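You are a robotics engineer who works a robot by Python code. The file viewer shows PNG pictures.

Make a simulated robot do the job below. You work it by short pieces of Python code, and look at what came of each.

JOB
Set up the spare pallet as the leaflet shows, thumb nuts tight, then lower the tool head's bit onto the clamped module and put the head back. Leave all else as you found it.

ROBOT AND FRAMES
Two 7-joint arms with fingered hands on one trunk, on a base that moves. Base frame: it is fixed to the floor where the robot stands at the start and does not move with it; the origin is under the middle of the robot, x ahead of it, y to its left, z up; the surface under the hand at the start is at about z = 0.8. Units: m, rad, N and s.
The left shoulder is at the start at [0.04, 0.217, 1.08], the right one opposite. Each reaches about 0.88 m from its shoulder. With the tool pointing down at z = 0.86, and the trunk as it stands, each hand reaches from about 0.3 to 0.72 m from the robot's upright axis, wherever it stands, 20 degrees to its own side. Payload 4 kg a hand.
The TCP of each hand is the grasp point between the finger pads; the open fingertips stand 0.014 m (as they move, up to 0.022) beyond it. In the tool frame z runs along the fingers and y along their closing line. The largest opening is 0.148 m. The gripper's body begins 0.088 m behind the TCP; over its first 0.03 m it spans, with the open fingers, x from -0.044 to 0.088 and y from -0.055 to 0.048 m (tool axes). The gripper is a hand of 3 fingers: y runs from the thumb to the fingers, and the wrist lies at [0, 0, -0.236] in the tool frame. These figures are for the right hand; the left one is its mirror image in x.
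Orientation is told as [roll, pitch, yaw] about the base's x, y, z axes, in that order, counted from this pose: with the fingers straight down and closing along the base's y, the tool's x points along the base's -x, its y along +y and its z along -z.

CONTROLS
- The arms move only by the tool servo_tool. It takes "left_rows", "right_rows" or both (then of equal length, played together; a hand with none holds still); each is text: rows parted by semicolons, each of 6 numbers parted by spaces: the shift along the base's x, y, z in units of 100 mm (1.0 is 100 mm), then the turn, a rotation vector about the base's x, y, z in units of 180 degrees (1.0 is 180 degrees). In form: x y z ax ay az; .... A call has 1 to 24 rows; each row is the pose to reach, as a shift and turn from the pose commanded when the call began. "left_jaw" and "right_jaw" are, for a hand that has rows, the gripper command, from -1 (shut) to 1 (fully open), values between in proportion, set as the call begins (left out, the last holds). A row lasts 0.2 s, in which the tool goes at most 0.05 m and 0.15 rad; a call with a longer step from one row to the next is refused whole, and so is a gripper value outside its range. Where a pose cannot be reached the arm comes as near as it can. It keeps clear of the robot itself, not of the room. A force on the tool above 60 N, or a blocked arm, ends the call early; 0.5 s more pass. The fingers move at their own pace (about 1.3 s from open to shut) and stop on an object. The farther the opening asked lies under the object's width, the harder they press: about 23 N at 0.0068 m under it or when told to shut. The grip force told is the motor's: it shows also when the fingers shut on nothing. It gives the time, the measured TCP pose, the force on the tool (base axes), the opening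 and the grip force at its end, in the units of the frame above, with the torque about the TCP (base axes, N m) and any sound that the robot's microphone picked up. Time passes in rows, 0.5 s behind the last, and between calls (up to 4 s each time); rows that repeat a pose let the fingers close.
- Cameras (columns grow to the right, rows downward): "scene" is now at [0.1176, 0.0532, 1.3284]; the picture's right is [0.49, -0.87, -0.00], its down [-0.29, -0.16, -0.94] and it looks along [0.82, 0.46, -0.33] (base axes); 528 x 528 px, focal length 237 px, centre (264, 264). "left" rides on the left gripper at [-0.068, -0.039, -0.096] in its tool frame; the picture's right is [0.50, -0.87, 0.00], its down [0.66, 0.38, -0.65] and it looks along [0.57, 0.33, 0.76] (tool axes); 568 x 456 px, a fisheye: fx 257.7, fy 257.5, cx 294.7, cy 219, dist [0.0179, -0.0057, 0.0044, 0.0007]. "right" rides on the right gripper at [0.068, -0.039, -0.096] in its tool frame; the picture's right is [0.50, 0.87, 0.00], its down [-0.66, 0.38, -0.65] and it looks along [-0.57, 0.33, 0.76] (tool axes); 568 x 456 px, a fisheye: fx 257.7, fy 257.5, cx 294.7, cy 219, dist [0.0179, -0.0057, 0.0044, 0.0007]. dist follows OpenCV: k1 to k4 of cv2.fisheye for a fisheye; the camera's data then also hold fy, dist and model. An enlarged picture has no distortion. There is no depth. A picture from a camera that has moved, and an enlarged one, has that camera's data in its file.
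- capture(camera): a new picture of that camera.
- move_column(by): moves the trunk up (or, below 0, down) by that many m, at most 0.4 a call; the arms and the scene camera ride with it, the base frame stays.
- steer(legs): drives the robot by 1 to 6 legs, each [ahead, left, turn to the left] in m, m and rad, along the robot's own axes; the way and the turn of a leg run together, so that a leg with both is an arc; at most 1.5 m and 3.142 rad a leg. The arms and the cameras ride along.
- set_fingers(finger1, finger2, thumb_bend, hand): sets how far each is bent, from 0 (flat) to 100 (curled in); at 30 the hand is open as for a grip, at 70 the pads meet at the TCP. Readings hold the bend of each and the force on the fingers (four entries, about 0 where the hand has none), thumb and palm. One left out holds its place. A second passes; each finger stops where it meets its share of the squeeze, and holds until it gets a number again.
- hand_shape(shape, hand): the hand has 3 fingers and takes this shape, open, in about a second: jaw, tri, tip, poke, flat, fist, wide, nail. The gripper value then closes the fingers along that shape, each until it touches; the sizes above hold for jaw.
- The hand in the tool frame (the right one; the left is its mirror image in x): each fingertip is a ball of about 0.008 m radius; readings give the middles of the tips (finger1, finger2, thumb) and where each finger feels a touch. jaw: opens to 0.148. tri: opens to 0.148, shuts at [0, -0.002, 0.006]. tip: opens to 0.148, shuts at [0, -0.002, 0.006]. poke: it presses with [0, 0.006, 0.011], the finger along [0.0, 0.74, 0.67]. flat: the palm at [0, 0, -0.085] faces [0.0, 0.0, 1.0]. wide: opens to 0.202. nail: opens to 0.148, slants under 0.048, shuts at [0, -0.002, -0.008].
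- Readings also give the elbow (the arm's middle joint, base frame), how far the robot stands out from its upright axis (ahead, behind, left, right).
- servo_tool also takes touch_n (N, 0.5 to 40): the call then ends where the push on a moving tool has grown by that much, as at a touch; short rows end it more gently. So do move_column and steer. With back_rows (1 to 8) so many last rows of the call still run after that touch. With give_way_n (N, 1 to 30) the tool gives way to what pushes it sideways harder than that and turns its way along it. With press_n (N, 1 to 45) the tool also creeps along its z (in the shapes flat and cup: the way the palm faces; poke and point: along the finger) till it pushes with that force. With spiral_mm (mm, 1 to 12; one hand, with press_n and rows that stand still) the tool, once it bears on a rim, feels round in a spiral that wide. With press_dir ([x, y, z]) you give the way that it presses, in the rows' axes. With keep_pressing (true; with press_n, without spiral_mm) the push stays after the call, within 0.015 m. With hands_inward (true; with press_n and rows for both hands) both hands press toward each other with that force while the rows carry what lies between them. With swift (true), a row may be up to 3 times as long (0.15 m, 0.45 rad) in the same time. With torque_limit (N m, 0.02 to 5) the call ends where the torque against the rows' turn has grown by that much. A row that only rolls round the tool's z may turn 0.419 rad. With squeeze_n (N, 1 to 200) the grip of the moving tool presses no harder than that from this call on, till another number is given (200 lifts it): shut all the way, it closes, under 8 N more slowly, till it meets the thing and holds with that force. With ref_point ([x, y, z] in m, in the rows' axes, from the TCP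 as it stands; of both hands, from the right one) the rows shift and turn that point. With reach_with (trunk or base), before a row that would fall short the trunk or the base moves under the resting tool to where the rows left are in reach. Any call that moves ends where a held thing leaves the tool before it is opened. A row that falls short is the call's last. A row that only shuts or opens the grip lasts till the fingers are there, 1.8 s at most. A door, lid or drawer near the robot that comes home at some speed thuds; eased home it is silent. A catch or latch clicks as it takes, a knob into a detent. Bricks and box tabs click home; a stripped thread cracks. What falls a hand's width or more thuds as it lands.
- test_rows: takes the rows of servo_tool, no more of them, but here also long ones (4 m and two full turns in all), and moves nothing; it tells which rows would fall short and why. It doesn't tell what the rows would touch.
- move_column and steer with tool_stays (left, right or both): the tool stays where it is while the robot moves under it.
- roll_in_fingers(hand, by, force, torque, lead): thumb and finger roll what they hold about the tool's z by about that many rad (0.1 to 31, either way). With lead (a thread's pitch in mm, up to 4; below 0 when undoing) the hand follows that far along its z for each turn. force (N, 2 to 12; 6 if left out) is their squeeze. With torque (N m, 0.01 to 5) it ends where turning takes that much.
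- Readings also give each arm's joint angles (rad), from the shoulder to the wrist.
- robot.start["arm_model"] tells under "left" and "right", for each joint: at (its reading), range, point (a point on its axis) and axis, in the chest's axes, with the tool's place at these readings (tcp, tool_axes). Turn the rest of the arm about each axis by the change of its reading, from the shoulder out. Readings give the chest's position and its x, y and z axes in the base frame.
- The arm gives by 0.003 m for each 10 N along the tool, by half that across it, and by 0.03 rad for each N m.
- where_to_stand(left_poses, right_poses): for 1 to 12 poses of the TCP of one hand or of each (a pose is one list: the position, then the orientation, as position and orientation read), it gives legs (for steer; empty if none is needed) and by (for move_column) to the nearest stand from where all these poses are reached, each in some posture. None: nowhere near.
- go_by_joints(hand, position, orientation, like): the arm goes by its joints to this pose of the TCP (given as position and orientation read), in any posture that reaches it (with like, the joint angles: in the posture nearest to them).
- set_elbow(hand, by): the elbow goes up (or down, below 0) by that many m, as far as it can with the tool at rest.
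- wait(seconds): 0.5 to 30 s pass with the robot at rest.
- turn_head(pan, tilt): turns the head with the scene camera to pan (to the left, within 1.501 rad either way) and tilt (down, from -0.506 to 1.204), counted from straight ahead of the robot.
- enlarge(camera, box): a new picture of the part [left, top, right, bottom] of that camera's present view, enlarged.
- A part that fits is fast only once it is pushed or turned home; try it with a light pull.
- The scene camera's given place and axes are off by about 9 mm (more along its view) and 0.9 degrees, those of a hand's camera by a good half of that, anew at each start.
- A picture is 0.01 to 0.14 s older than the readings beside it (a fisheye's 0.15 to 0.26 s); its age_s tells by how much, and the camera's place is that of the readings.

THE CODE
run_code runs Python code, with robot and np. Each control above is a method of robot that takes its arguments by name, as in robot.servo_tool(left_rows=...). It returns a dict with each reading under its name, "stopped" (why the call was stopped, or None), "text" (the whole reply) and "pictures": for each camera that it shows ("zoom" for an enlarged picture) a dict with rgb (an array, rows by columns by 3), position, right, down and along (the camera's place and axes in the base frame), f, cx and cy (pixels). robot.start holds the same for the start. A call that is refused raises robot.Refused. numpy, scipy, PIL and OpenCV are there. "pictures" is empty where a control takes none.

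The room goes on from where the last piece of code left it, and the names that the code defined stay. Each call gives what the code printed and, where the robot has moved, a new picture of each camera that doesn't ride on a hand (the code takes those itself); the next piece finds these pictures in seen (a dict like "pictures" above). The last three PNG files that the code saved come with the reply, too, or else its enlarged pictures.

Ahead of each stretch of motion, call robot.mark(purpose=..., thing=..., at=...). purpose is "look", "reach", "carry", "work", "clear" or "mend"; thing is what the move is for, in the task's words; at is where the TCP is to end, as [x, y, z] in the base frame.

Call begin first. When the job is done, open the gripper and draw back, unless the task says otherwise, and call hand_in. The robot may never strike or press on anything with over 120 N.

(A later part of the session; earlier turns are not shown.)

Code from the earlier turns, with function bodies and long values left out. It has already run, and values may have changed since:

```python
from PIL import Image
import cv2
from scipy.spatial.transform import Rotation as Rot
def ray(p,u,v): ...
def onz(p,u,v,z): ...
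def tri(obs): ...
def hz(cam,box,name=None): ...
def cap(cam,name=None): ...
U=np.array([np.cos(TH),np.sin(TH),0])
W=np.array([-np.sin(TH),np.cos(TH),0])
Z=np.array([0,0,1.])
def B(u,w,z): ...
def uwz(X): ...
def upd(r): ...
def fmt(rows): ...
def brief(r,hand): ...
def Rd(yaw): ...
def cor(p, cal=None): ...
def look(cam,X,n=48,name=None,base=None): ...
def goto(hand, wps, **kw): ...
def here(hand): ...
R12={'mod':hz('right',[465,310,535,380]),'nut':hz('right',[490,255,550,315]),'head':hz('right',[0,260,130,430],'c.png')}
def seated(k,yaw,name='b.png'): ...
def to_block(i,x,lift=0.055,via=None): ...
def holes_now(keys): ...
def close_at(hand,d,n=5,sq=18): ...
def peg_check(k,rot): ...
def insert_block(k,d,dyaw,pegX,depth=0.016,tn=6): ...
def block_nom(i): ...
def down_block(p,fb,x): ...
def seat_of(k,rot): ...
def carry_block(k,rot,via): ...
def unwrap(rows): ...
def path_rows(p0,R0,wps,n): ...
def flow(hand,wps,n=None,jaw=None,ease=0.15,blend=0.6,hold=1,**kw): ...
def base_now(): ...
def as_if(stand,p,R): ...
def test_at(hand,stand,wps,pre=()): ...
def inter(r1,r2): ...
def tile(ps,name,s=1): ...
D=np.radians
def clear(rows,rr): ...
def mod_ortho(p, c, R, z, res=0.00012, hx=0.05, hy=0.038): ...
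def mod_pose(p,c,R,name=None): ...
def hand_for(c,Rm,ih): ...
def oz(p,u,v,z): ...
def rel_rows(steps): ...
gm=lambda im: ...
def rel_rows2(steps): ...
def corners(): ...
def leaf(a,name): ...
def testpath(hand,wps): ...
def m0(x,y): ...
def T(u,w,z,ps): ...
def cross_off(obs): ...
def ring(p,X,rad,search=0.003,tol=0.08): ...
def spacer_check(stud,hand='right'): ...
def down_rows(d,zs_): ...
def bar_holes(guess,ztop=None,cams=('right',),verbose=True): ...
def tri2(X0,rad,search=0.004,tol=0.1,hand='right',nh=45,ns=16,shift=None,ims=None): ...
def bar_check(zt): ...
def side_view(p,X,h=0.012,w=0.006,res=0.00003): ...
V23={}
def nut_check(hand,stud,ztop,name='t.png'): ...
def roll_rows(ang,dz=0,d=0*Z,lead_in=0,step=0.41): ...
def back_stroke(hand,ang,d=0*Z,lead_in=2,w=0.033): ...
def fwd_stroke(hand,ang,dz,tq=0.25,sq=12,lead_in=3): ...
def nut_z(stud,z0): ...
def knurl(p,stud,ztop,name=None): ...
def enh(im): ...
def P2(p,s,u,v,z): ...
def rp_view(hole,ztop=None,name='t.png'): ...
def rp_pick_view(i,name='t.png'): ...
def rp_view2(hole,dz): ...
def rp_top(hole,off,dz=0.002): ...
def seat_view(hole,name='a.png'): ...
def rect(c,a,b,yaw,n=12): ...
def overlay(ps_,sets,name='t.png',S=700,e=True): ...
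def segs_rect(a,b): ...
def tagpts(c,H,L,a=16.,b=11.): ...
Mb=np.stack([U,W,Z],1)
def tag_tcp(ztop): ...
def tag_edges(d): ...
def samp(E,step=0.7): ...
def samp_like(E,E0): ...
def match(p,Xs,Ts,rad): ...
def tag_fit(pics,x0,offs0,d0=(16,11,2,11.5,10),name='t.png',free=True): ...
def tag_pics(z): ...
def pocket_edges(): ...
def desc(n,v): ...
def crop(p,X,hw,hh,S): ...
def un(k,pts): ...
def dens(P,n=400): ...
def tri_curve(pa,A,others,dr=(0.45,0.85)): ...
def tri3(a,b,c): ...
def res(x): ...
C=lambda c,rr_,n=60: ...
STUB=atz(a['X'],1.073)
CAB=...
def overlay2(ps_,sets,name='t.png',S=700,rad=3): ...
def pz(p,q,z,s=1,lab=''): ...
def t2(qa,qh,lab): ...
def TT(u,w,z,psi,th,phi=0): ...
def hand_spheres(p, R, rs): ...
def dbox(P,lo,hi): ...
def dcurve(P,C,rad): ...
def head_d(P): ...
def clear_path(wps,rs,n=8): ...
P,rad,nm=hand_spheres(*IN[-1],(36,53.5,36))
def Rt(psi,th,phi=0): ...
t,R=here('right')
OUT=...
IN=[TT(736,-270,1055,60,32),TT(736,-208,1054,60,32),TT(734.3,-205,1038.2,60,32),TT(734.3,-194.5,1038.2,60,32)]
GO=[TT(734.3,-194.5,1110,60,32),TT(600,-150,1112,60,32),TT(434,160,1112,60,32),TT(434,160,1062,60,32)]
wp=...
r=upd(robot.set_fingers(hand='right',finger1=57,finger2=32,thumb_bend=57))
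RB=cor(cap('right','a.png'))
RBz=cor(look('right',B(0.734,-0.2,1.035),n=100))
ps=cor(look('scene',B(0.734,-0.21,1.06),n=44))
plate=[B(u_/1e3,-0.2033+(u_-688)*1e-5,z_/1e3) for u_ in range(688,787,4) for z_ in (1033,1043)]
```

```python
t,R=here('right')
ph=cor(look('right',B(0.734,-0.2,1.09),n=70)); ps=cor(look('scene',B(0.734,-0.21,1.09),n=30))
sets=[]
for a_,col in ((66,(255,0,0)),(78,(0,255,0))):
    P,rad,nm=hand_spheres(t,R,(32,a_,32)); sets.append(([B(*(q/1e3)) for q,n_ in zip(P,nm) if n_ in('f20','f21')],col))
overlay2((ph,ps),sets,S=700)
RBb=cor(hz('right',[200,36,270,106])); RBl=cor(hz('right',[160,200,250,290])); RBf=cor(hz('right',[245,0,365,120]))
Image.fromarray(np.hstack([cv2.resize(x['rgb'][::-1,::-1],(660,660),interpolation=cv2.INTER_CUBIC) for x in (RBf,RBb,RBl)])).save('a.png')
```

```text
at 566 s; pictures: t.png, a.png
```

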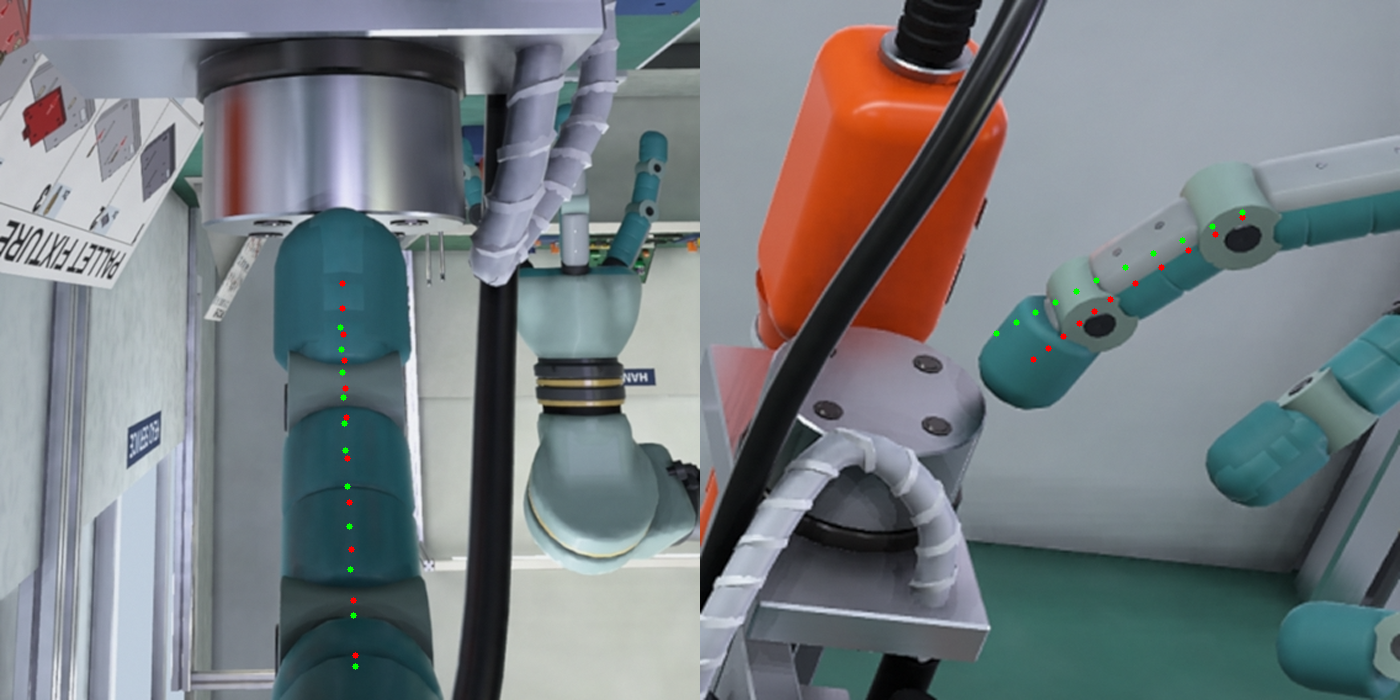

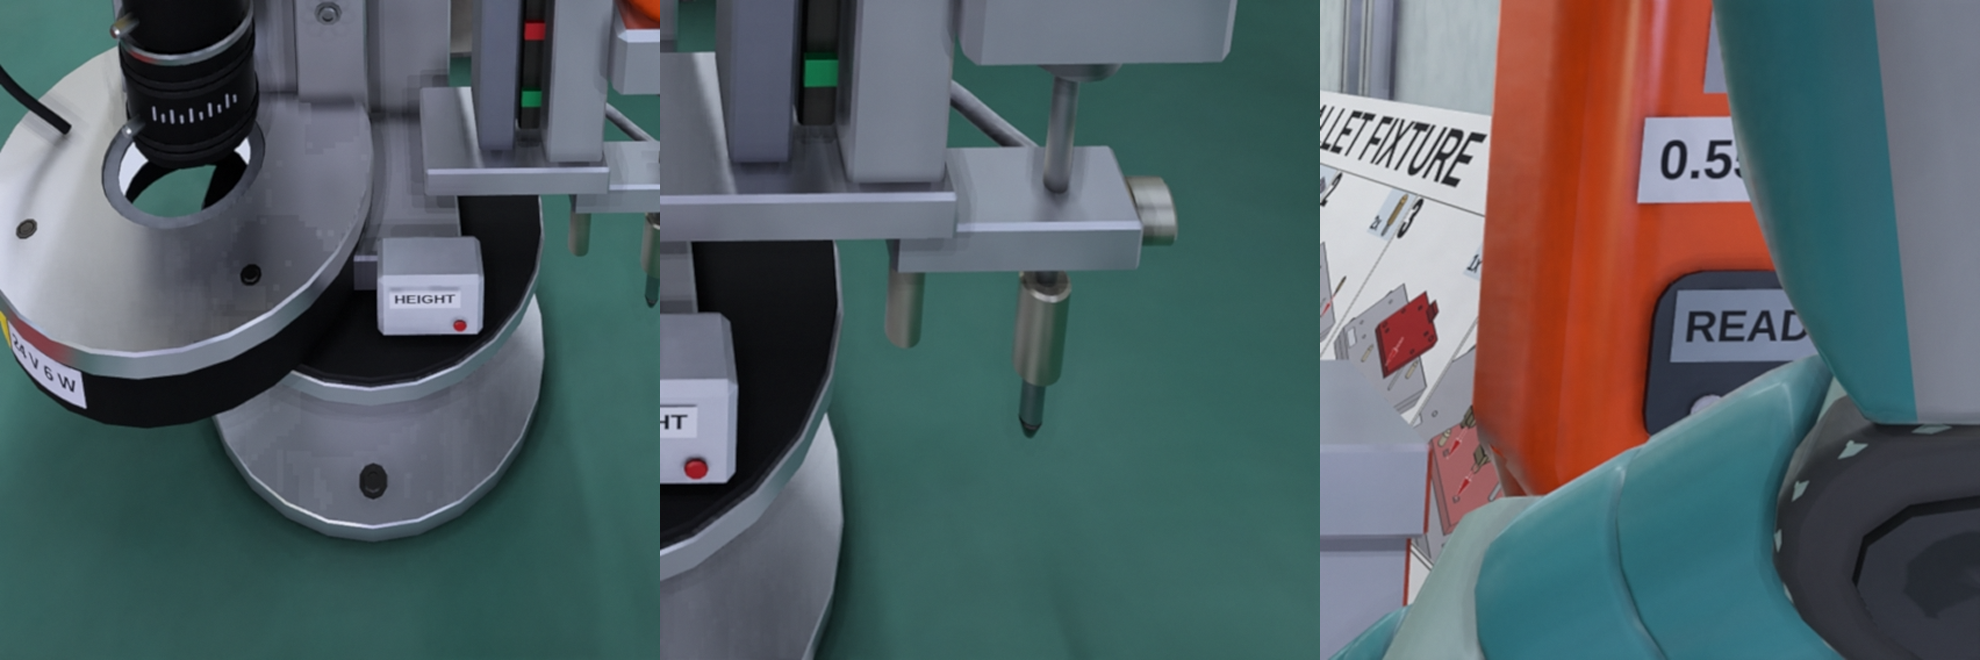

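```python
sb=RBb['rgb'].shape[0]/660; fl=lambda x,y:((660-(x-660))*sb-1,(660-y)*sb-1)
s23=V23['bit']['rgb'].shape[0]/660
X,e=tri([(RBb,*fl(1030,437)),(cor(V23['bit']),(964-660)*s23,109*s23),(cor(V23['bit2']),(1513-1320)*s23,15*s23),(cor(R12['h2']),(1795-1320)*s23,56*s23)]); print('bit',(uwz(X)*1e3).round(1),e); BIT=X
def pw(p,q,w,lab):
    o_,v=ray(p,*q); X=o_+v*((w-o_@W)/(v@W)); print(lab,(uwz(X)*1e3).round(1)); return X
for w_ in (-0.191,-0.186): pw(RBb,fl(903,338),w_,'nozzle bottom')
pw(RBb,fl(1037,375),-0.191,'sleeve bottom'); pw(RBb,fl(1138,268),-0.200,'guide bottom'); pw(RBb,fl(900,271),-0.200,'guide bottom front'); pw(RBb,fl(950,238),-0.204,'low block bottom')
pw(cor(V23['bit']),((1066-660)*s23,205*s23),-0.191,'nozzle in V23')
pl=cor(cap('left')); Image.fromarray(np.hstack([enh(cv2.resize(p['rgb'],None,fx=1.7,fy=1.7,interpolation=cv2.INTER_CUBIC)) for p in (pl,RB)])).save('t.png')
```

```text
bit [ 819.7 -189.3  819. ] [0.0012, 0.0019, 0.0015, 0.0007]
nozzle bottom [ 796.9 -191.   844.6]
nozzle bottom [ 798.3 -186.   838.3]
sleeve bottom [ 820.3 -191.   836.1]
guide bottom [ 830.9 -200.   870.6]
guide bottom front [ 793.1 -200.   870.1]
low block bottom [ 799.3 -204.   881.5]
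nozzle in V23 [ 795.4 -191.   846.1]
at 566 s; pictures: t.png
```

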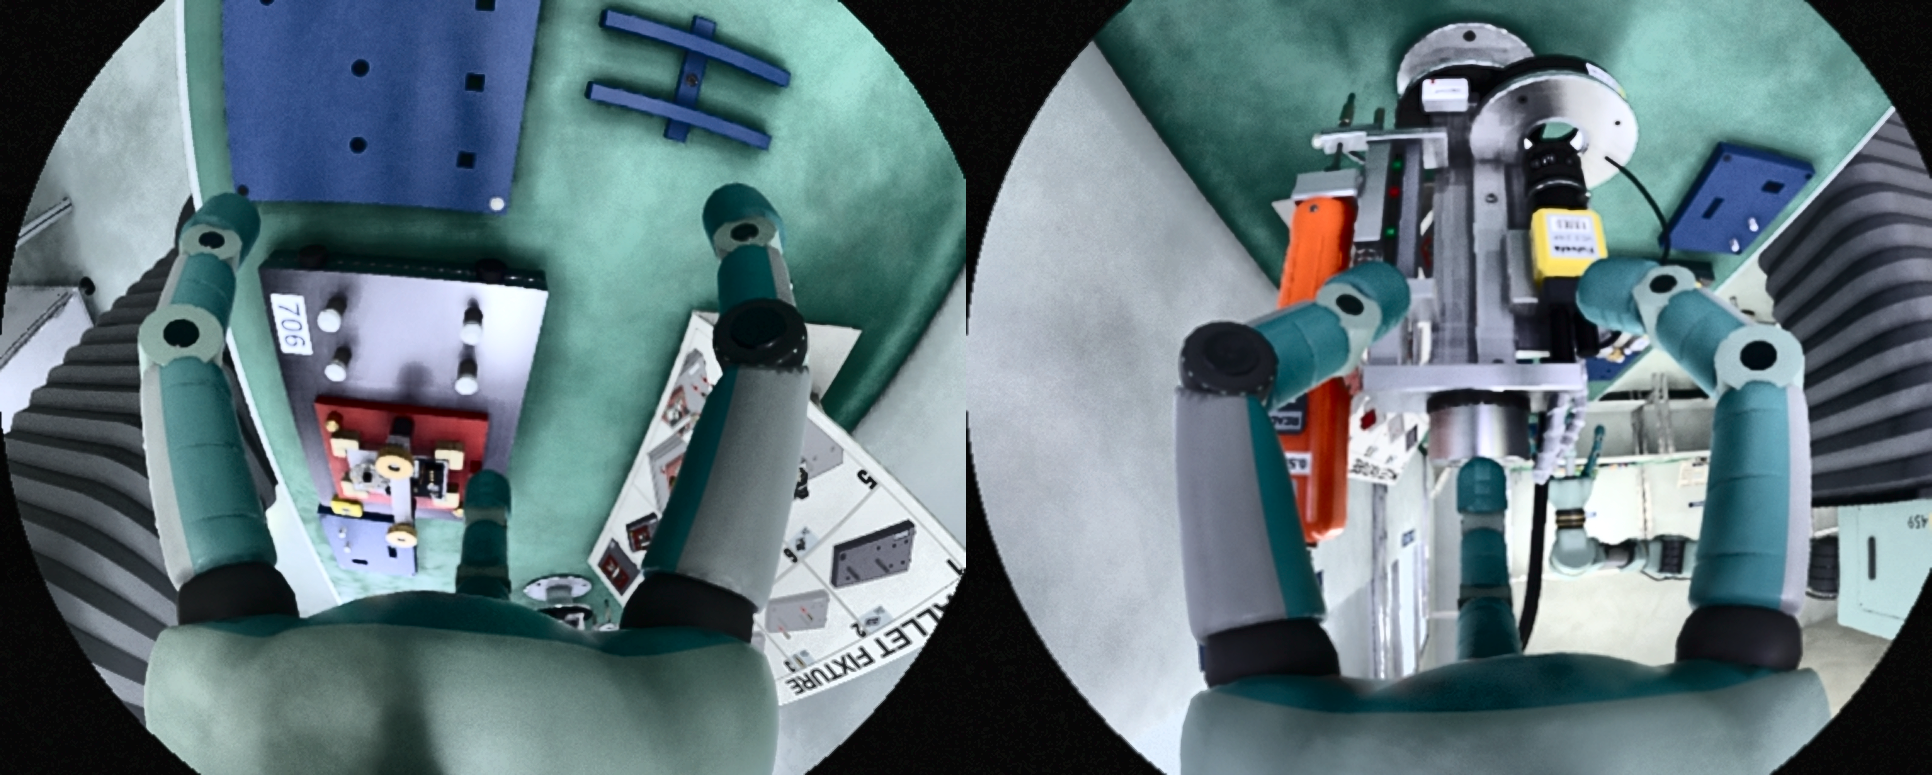

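```python
S0=cor(cap('scene')); g=S0['rgb'].astype(float).mean(2)
pts=[]
for x in range(104,424,16):
    col=g[:,x]; y=527
    while y>400 and (col[y]<78): y-=1
    pts.append((x,y+0.5))
for q in ((1800,503),(1932,495)):
    o_,v=ray(RB,(q[0]-966)/1.7,q[1]/1.7); print([(uwz(o_+v*s)*1e3).round(0) for s in (0.5,0.6)])
for z in (1.07,1.09): print(z,[tuple((uwz(onz(S0,x,y,z))*1e3)[:2].round(0)) for x,y in pts])
print(pts)
```

```text
[array([ 403.,  -21., 1122.]), array([ 336.,   53., 1128.])]
[array([ 315., -130., 1136.]), array([ 230.,  -78., 1144.])]
1.07 [(np.float64(172.0), np.float64(210.0)), (np.float64(197.0), np.float64(206.0)), (np.float64(226.0), np.float64(201.0)), (np.float64(243.0), np.float64(187.0)), (np.float64(263.0), np.float64(173.0)), (np.float64(261.0), np.float64(147.0)), (np.float64(262.0), np.float64(123.0)), (np.float64(262.0), np.float64(99.0)), (np.float64(262.0), np.float64(75.0)), (np.float64(265.0), np.float64(53.0)), (np.float64(268.0), np.float64(30.0)), (np.float64(272.0), np.float64(8.0)), (np.float64(273.0), np.float64(-14.0)), (np.float64(276.0), np.float64(-36.0)), (np.float64(279.0), np.float64(-58.0)), (np.float64(282.0), np.float64(-80.0)), (np.float64(293.0), np.float64(-103.0)), (np.float64(290.0), np.float64(-124.0)), (np.float64(276.0), np.float64(-142.0)), (np.float64(257.0), np.float64(-158.0))]
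1.09 [(np.float64(173.0), np.float64(200.0)), (np.float64(197.0), np.float64(197.0)), (np.float64(224.0), np.float64(192.0)), (np.float64(240.0), np.float64(179.0)), (np.float64(259.0), np.float64(165.0)), (np.float64(257.0), np.float64(141.0)), (np.float64(259.0), np.float64(118.0)), (np.float64(258.0), np.float64(95.0)), (np.float64(258.0), np.float64(73.0)), (np.float64(261.0), np.float64(51.0)), (np.float64(264.0), np.float64(30.0)), (np.float64(267.0), np.float64(9.0)), (np.float64(269.0), np.float64(-13.0)), (np.float64(271.0), np.float64(-34.0)), (np.float64(274.0), np.float64(-55.0)), (np.float64(277.0), np.float64(-76.0)), (np.float64(288.0), np.float64(-97.0)), (np.float64(285.0), np.float64(-118.0)), (np.float64(271.0), np.float64(-135.0)), (np.float64(254.0), np.float64(-149.0))]
[(104, 510.5), (120, 483.5), (136, 456.5), (152, 443.5), (168, 429.5), (184, 434.5), (200, 436.5), (216, 440.5), (232, 443.5), (248, 444.5), (264, 445.5), (280, 445.5), (296, 447.5), (312, 448.5), (328, 449.5), (344, 449.5), (360, 443.5), (376, 449.5), (392, 465.5), (408, 486.5)]
at 566 s; pictures: none, as the robot has not moved
```

```python
robot.mark(purpose="reach",thing="tool head",at=list(B(0.7343,-0.196,1.037)))
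r=flow('right',[TT(735.5,-240,1058,60,32),TT(735,-207,1054,60,32)],n=4,hold=1,squeeze_n=200); print(r['right_fingertips'],r['right_bend'])
def grasp_view(name='t.png'):
    ph=cor(look('right',B(0.734,-0.2,1.04),n=110)); ps=cor(look('scene',B(0.734,-0.19,1.06),n=30))
    overlay2((ph,ps),[(plate,(255,0,0)),(C(STUB,0.024),(0,255,0))],S=900,rad=1,name=name); return ph,ps
_=grasp_view()
```

```text
t 567.8 stop: None | right uwz [ 0.7344 -0.2069  1.0537] rpy [0.297, -0.478, 0.758] F [1.3, 1.0, 0.2] M [0.0, 0.01, -0.02] w 0.0443 g 0.0 ff [0.1, 0.0, 0.0, 0.0, 0.0, 0.0]
    ["right joints allow a turn about the tool's z of: [2.618, -3.142]"]
   rows 4 cam-tcp [ 734.1 -206.3 1053.9] aim [ 735. -207. 1054.]
[[0.0294, 0.017, 0.0051], [-0.0678, 0.0385, 0.006], [0.0, -0.0339, 0.0061]] [56.0, 32.0, 56.0]
at 568 s; pictures: scene, t.png
```

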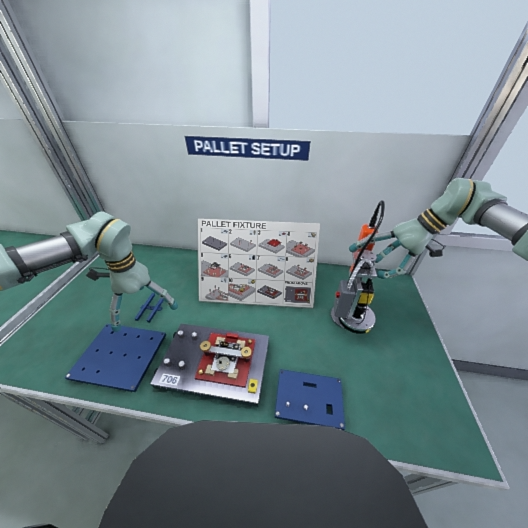

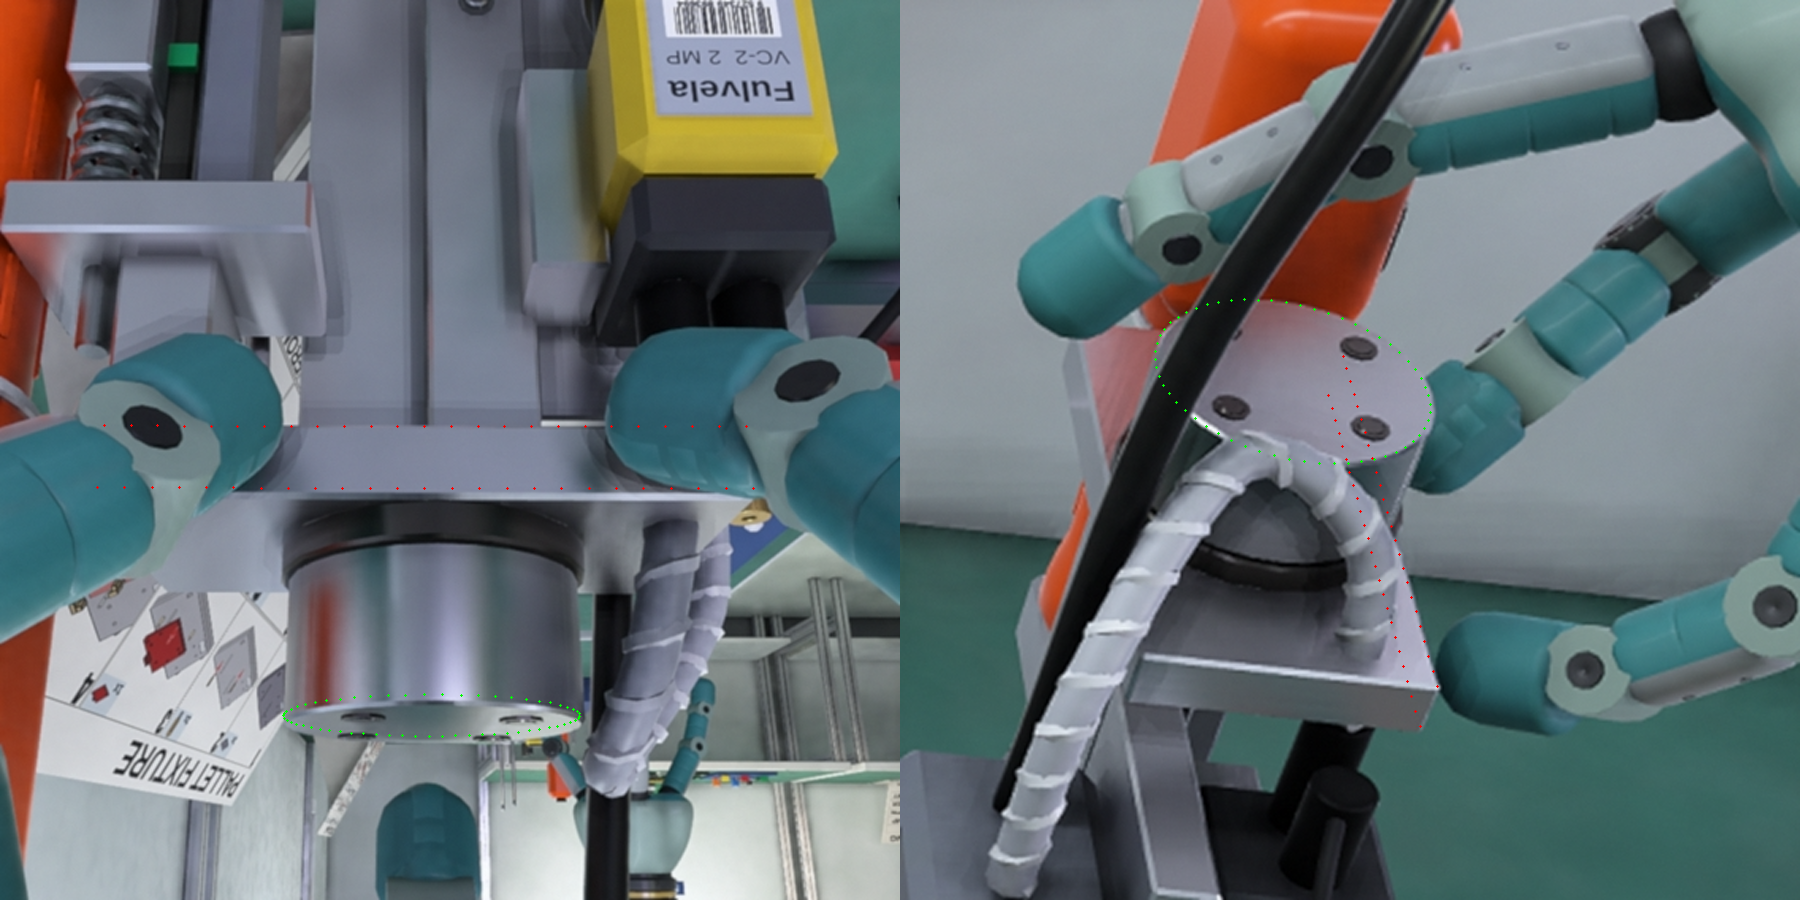

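```python
t,R=here('right'); print('rot err',np.degrees(Mb.T@Rot.from_matrix(Rt(60,32)@R.T).as_rotvec()).round(2))
r=goto('right',[TT(734.3,-205,1040,60,32),TT(734.3,-200.5,1038.0,60,32)],step=0.008,hold=1)
t,R=here('right'); print('rot err',np.degrees(Mb.T@Rot.from_matrix(Rt(60,32)@R.T).as_rotvec()).round(2))
d=B(0.7343,-0.1945,1.0380)-t
r=upd(robot.servo_tool(right_rows=fmt([list(d*s*10)+[0,0,0] for s in (0.25,0.5,0.7,0.85,1,1)]),touch_n=2.5)); brief(r,'right'); print(r.get('right_touch'),(uwz(here('right')[0])*1e3).round(1))
_=grasp_view()
```

```text
rot err [ 0.13  0.26 -0.2 ]
t 568.8 stop: None | right uwz [ 0.7343 -0.2001  1.0388] rpy [0.305, -0.483, 0.746] F [-0.4, -0.6, -0.3] M [0.01, -0.02, 0.01] w 0.0443 g 0.0 ff [0.1, 0.1, 0.0, 0.0, 0.1, 0.0]
    ["right joints allow a turn about the tool's z of: [2.618, -3.316]"]
   cam-tcp [ 734.  -200.1 1038. ] [ 0.3053 -0.4832  0.9668] aim [ 734.3 -200.5 1038. ]
rot err [-0.38  0.1   0.29]
t 570.1 stop: None | right uwz [ 0.7352 -0.1963  1.0377] rpy [0.305, -0.484, 0.746] F [-0.8, -0.1, 0.5] M [0.01, -0.01, -0.03] w 0.0441 g 0.3 ff [0.0, 0.0, 0.0, 0.1, 0.9, 0.1]
    ["right joints allow a turn about the tool's z of: [2.618, -3.316]"]
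[None, None, [-0.0056, -0.0364, 0.014]] [ 735.8 -195.8 1038. ]
at 570 s; pictures: scene, t.png
```

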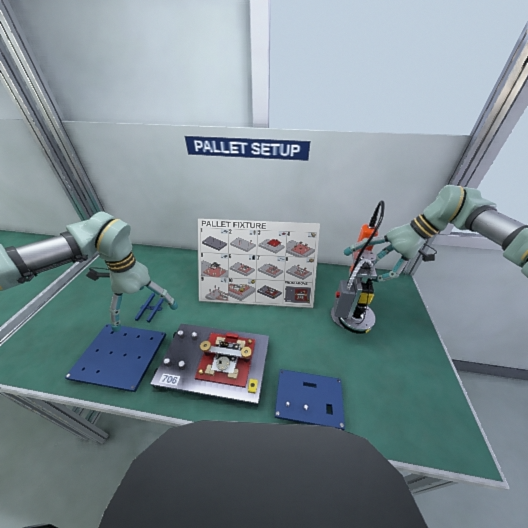

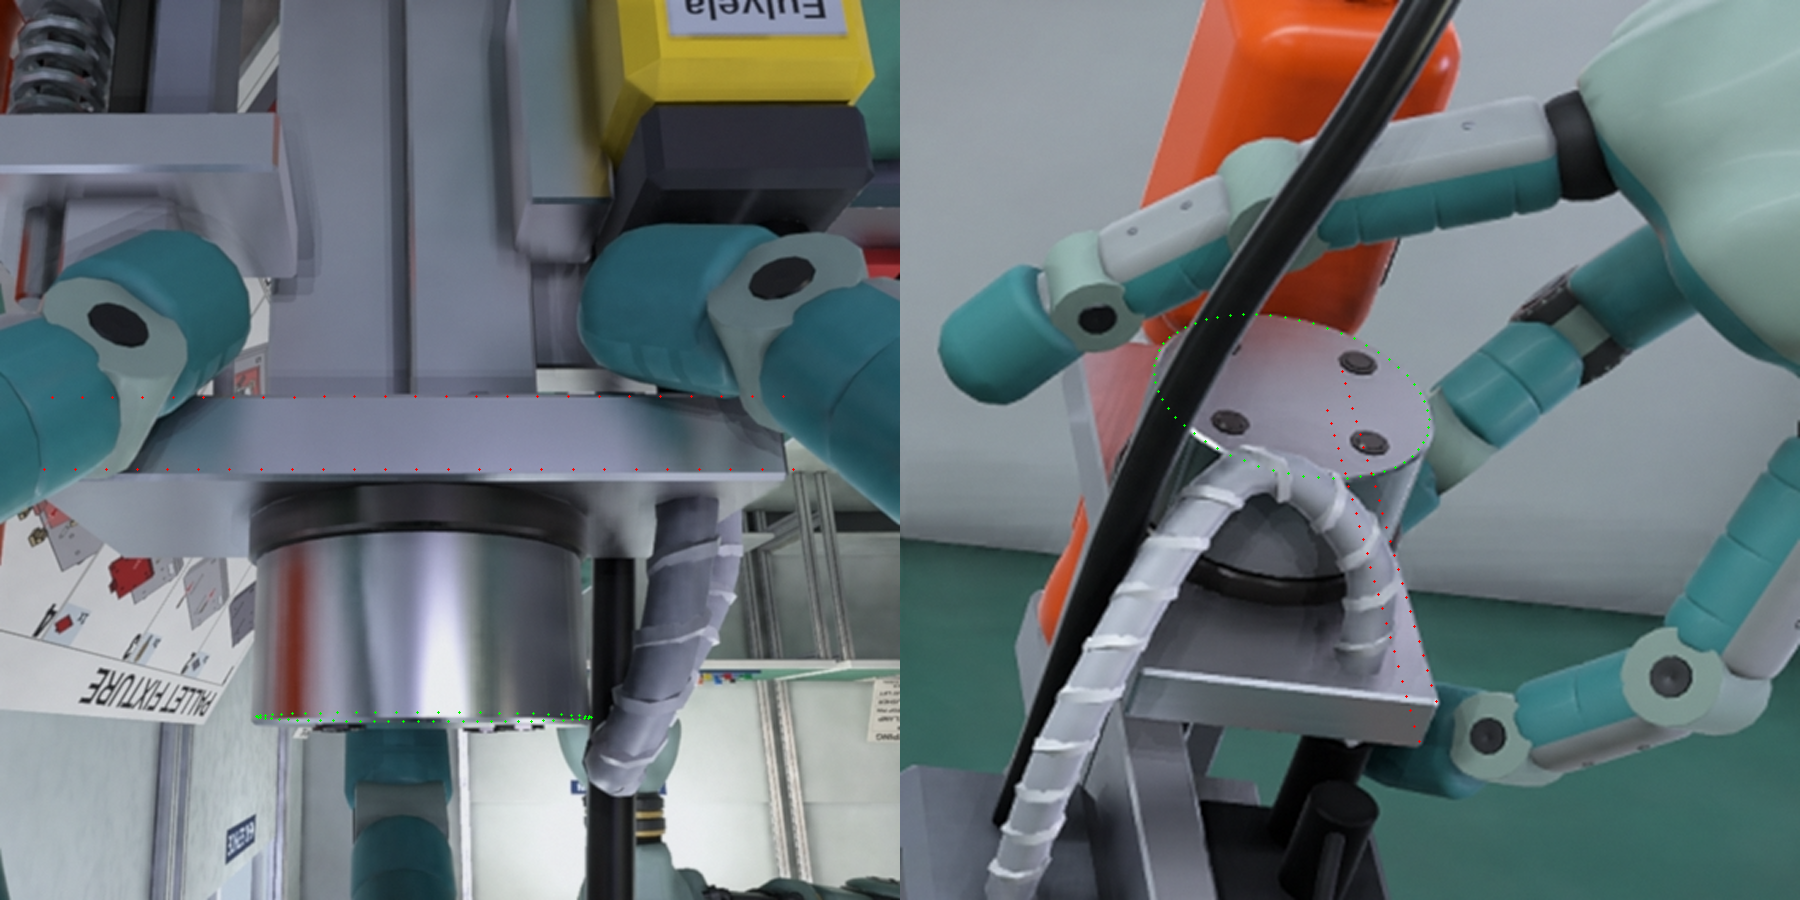

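```python
d=B(-0.0012,0,0)
r=upd(robot.servo_tool(right_rows=down_rows(d,[0.001,0.002,0.003,0.004,0.005,0.005]),touch_n=2.5)); brief(r,'right'); t,R=here('right'); print((uwz(t)*1e3).round(1))
def touches(r,hand='right'):
    t,R=here(hand)
    for nm,q in zip(('f1','f2','th'),r.get(hand+'_touch') or [None]*3):
        if q is not None: print('  ',nm,np.round(np.array(q)*1e3,1),(uwz(t+R@np.array(q))*1e3).round(1))
    print('   tips r',[round(float(np.hypot(*x[:2]))*1e3,1) for x in r[hand+'_fingertips']],r[hand+'_bend'])
touches(r)
_=grasp_view()
```

```text
t 571.9 stop: None | right uwz [ 0.7352 -0.196   1.0422] rpy [0.306, -0.484, 0.745] F [0.2, -1.1, -0.3] M [0.02, -0.01, -0.03] w 0.043 g 2.0 ff [1.8, 0.1, 0.0, 0.1, 2.1, 0.1]
    ["right joints allow a turn about the tool's z of: [2.618, -3.316]"]
[ 734.3 -195.1 1041.9]
   f1 [24.5 21.2  2.2] [ 703.7 -202.7 1034.3]
   th [ -4.8 -31.4   2. ] [ 763.9 -203.9 1034.1]
   tips r [33.6, 78.0, 32.9] [56.0, 32.0, 56.0]
at 572 s; pictures: scene, t.png
```

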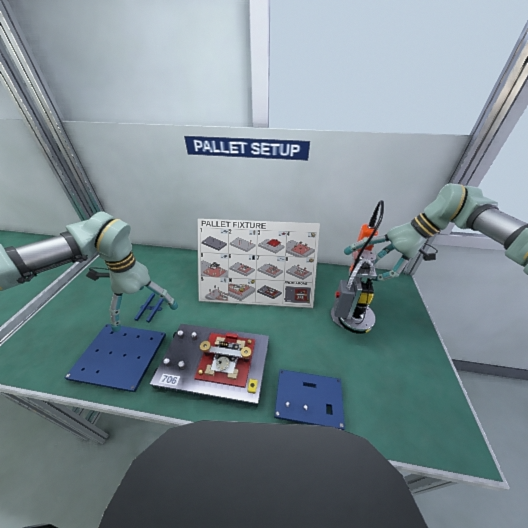

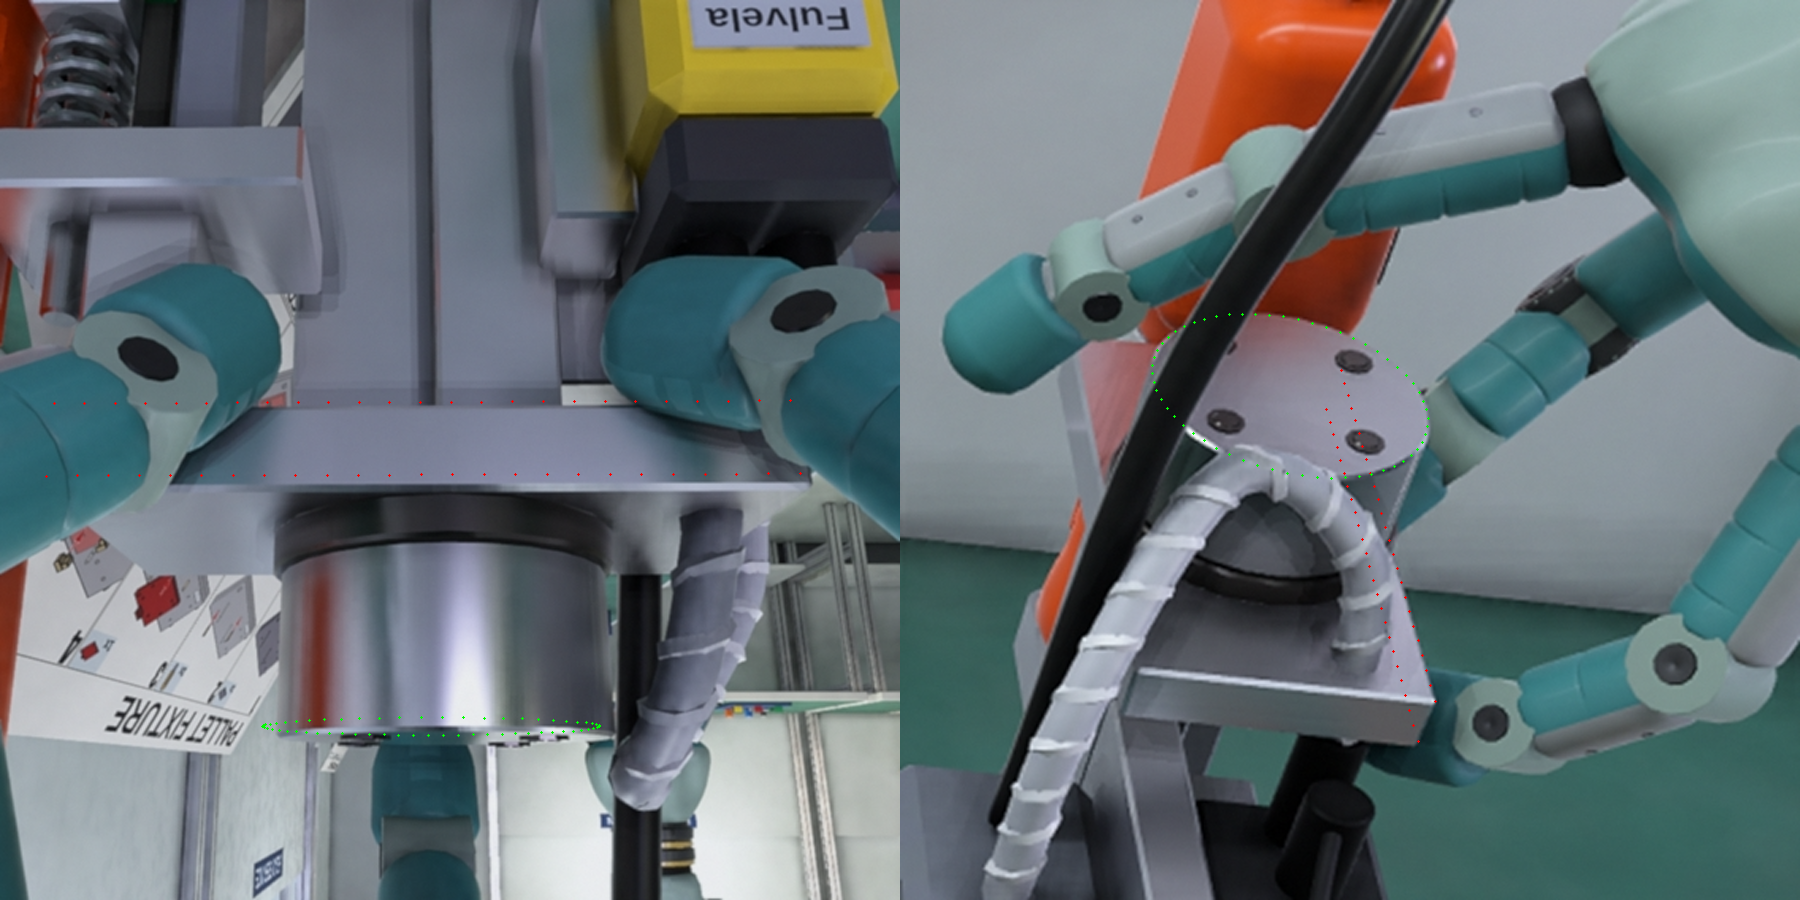

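```python
GRASP0=here('right')
r=upd(robot.set_fingers(hand='right',finger2=56)); brief(r,'right'); touches(r)
r=upd(robot.wait(seconds=1.0)); brief(r,'right'); touches(r); print(r.get('right_mean force'))
GV=grasp_view()
```

```text
t 573.3 stop: None | right uwz [ 0.7336 -0.1941  1.0428] rpy [0.305, -0.479, 0.741] F [-0.9, 1.4, -0.2] M [-0.18, 0.17, -0.15] w 0.0451 g 9.3 ff [1.8, 8.5, 0.0, 0.0, 8.2, 0.0]
   f1 [27.  20.2  1.7] [ 702.6 -204.2 1034.1]
   f2 [-44.4  26.6  -6.8] [ 733.2 -153.9 1075.9]
   th [ -5.8 -35.4   4.5] [ 767.1 -202.8 1032. ]
   tips r [34.1, 50.1, 34.4] [55.0, 47.0, 56.0]
t 574.3 stop: None | right uwz [ 0.7334 -0.1938  1.0427] rpy [0.305, -0.479, 0.741] F [-1.6, 0.7, -0.7] M [-0.09, 0.15, -0.12] w 0.0449 g 9.3 ff [1.9, 7.8, 0.1, 0.0, 7.9, 0.1]
   f1 [28.3 20.1  0.5] [ 701.7 -205.5 1034.4]
   f2 [-43.8  25.5  -7.1] [ 733.6 -154.6 1075.4]
   th [ -5.2 -34.7   4.8] [ 766.  -202.4 1031.6]
   tips r [34.1, 49.1, 35.8] [56.0, 47.0, 55.0]
[-0.6, 0.99, 0.05]
at 574 s; pictures: scene, t.png
```

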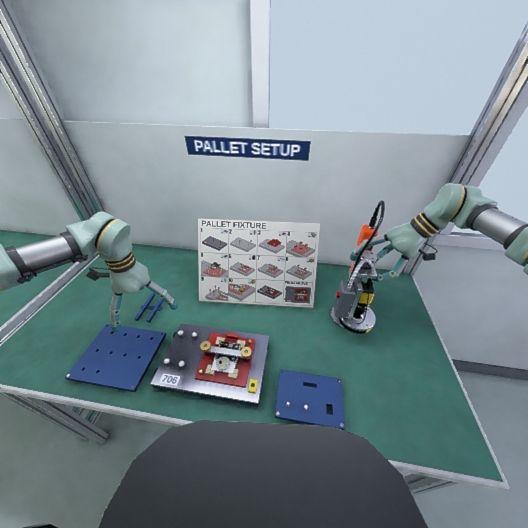

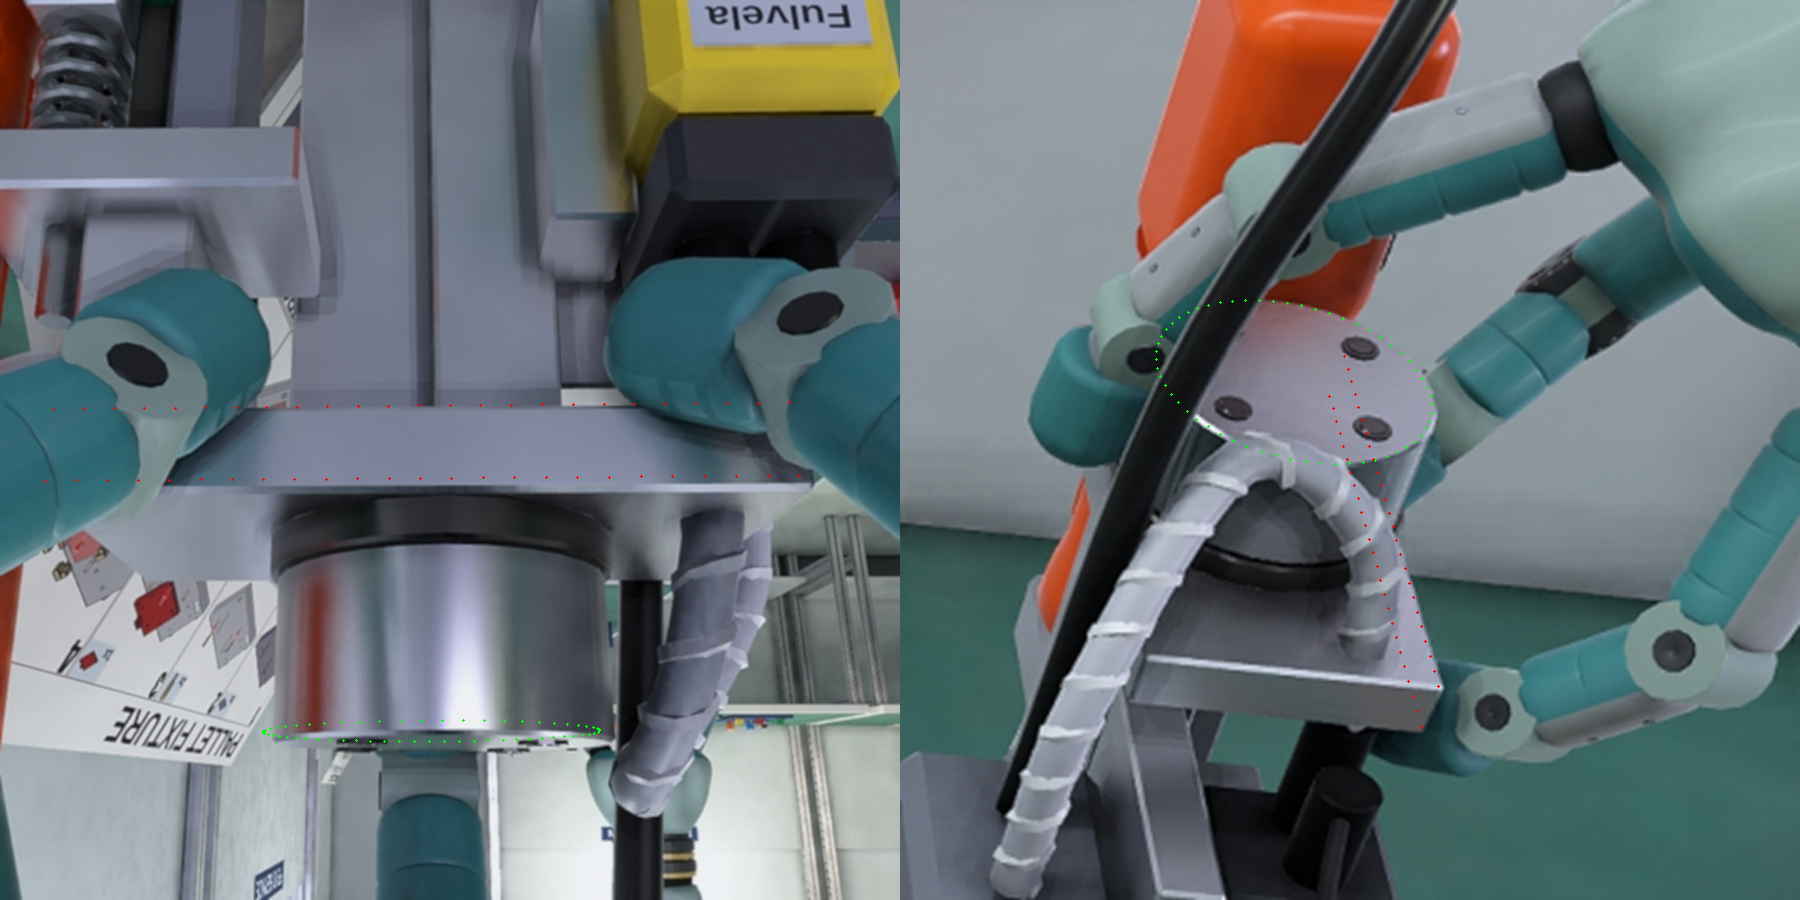

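```python
r=upd(robot.set_fingers(hand='right',finger1=61)); brief(r,'right'); touches(r)
```

```text
t 576.1 stop: None | right uwz [ 0.7345 -0.1927  1.0428] rpy [0.305, -0.471, 0.745] F [-0.6, 0.6, -3.8] M [-0.07, 0.12, 0.03] w 0.0414 g 11.2 ff [4.9, 9.0, 0.0, 0.0, 8.6, 0.0]
   f1 [26.8 20.2  1.6] [ 703.7 -203.3 1034.6]
   f2 [-45.3  26.4  -8.7] [ 734.9 -153.1 1077.7]
   th [ -4.7 -31.3   1.9] [ 764.1 -202.1 1034.8]
   tips r [31.6, 50.3, 34.6] [57.0, 47.0, 55.0]
at 576 s; pictures: scene
```

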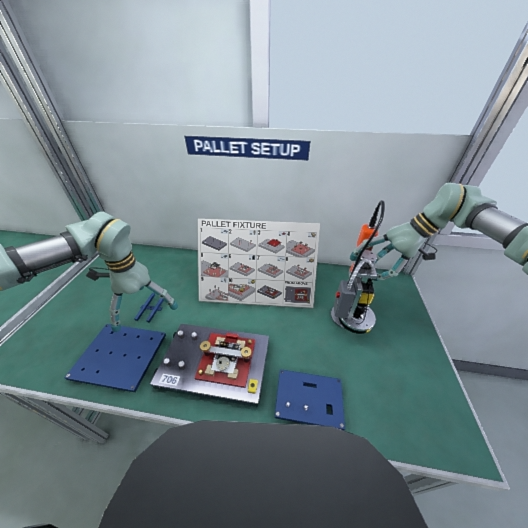

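```python
robot.mark(purpose="carry",thing="tool head",at=list(B(0.434,0.155,1.066)))
GRASP1=here('right'); HV0=(cor(hz('right',[160,0,400,240])),)
r=upd(robot.servo_tool(right_rows=down_rows(np.zeros(3),[0.002,0.004,0.006,0.008,0.010,0.012,0.012,0.012]))); brief(r,'right'); touches(r); print(r.get('right_mean force'),(uwz(here('right')[0])*1e3).round(1))
p1=cor(hz('right',[160,0,400,240])); ps=cor(look('scene',B(0.72,-0.18,0.93),n=44))
Image.fromarray(np.hstack([cv2.resize(x['rgb'],(660,660),interpolation=cv2.INTER_CUBIC) for x in (HV0[0],p1,ps)])).save('t.png')
```

```text
t 579.0 stop: None | right uwz [ 0.7336 -0.1942  1.0543] rpy [0.302, -0.479, 0.746] F [-0.8, 0.5, -18.3] M [-0.34, 0.11, 0.03] w 0.0414 g 16.6 ff [7.3, 11.2, 0.0, 0.1, 14.2, 0.0]
    ["right joints allow a turn about the tool's z of: [2.618, -3.316]"]
   f1 [29.9 18.   2.9] [ 702.6 -207.3 1043.2]
   f2 [-41.5  27.4  -6.1] [ 730.3 -155.8 1086.2]
   th [ -4.4 -32.4   2.3] [ 763.4 -204.1 1046.2]
   tips r [33.3, 48.0, 33.8] [56.0, 48.0, 56.0]
[-0.15, 0.05, -18.69] [ 733.2 -194.7 1054.7]
at 579 s; pictures: scene, t.png
```

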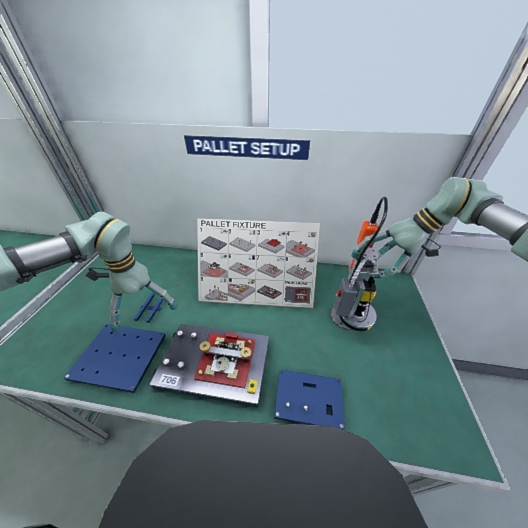

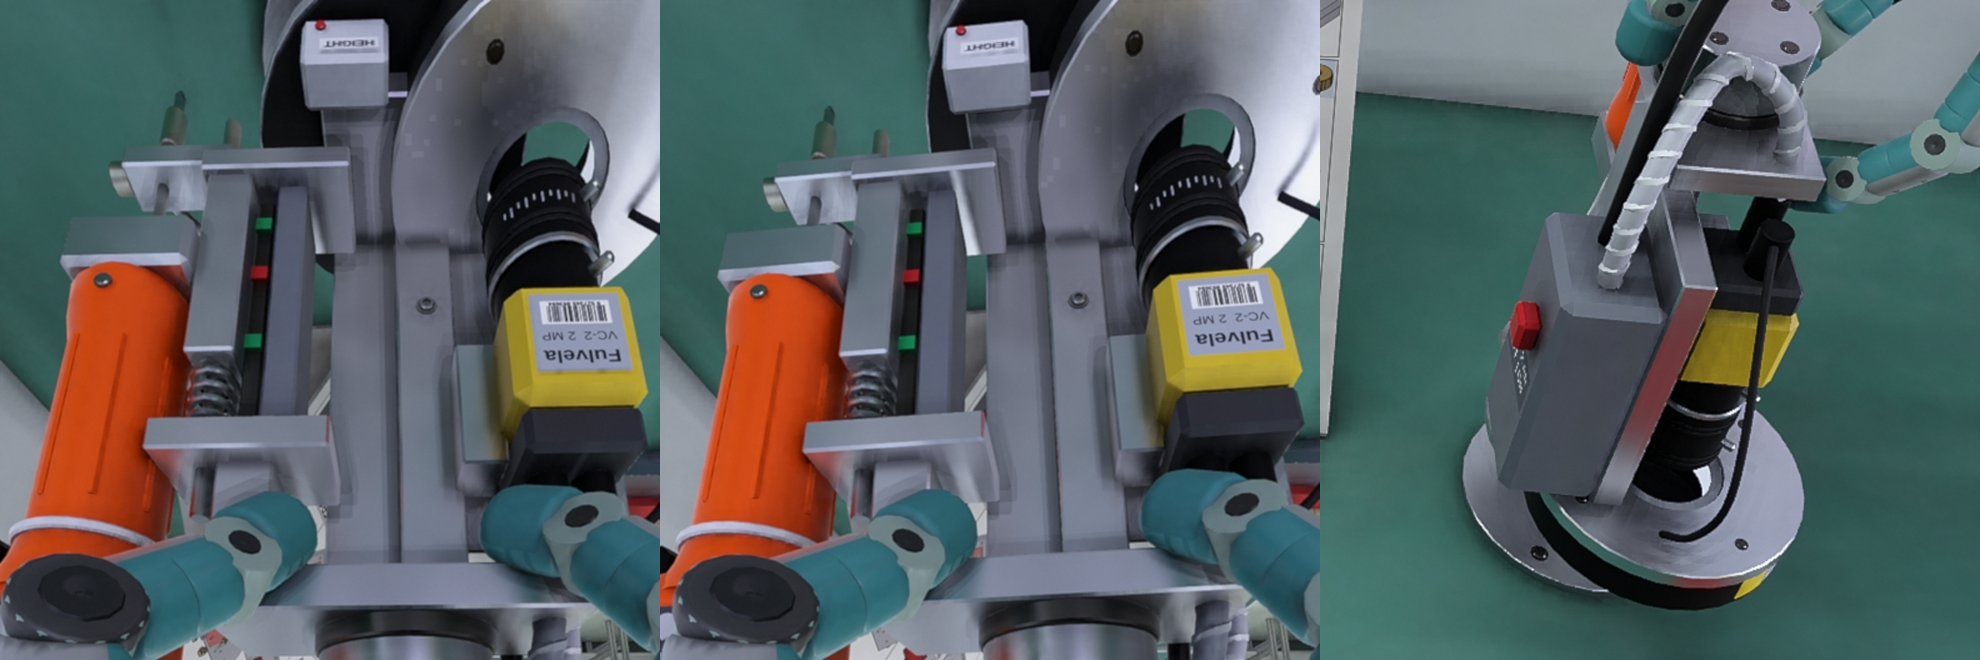

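```python
def feat_shift(pa,pb,boxes):
    out=[]
    for x0,y0,x1,y1 in boxes:
        s=pa['rgb'].shape[0]/660; a=cv2.cvtColor(pa['rgb'],cv2.COLOR_RGB2GRAY).astype(np.float32); b=cv2.cvtColor(pb['rgb'],cv2.COLOR_RGB2GRAY).astype(np.float32)
        X0,Y0,X1,Y1=[int(v*s) for v in (x0,y0,x1,y1)]; m=cv2.matchTemplate(b,a[Y0:Y1,X0:X1],cv2.TM_CCOEFF_NORMED); _,v,_,(x,y)=cv2.minMaxLoc(m)
        fx=fy=0
        if 0<x<m.shape[1]-1 and 0<y<m.shape[0]-1:
            fx=0.5*(m[y,x-1]-m[y,x+1])/(m[y,x-1]-2*m[y,x]+m[y,x+1]); fy=0.5*(m[y-1,x]-m[y+1,x])/(m[y-1,x]-2*m[y,x]+m[y+1,x])
        out.append((round(float(x+fx-X0)/s,1),round(float(y+fy-Y0)/s,1),round(v,2)))
    return out
BX=[(288,22,366,108),(500,275,625,380),(70,265,170,330),(150,420,325,470),(330,560,470,650)]
r=upd(robot.wait(seconds=1.5)); brief(r,'right'); touches(r); print(r.get('right_mean force'))
p2=cor(hz('right',[160,0,400,240])); print('since lift',feat_shift(p1,p2,BX)); print('lift vs stand',feat_shift(p1,HV0[0],BX))
GV2=grasp_view()
```

```text
t 580.5 stop: None | right uwz [ 0.7341 -0.1946  1.0548] rpy [0.302, -0.479, 0.746] F [-0.1, 0.3, -18.9] M [-0.33, 0.08, -0.03] w 0.0413 g 16.8 ff [7.6, 11.1, 0.0, 0.1, 13.9, 0.0]
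   f1 [29.1 18.   2.8] [ 703.5 -207.1 1044.2]
   f2 [-41.6  27.6  -6.1] [ 730.7 -156.  1086.8]
   th [ -2.9 -32.1   3.4] [ 762.9 -204.8 1045.2]
   tips r [33.3, 48.0, 33.8] [56.0, 48.0, 56.0]
[-0.02, 0.14, -18.95]
since lift [(0.3, 0.8, 0.98), (0.1, 0.2, 0.99), (0.8, 0.3, 0.99), (0.3, 0.0, 0.98), (-0.4, -0.0, 1.0)]
lift vs stand [(19.5, -3.1, 0.85), (9.3, 17.2, 0.75), (3.7, -10.8, 0.9), (1.0, -0.0, 0.89), (-4.6, 10.5, 0.96)]
at 580 s; pictures: scene, t.png
```

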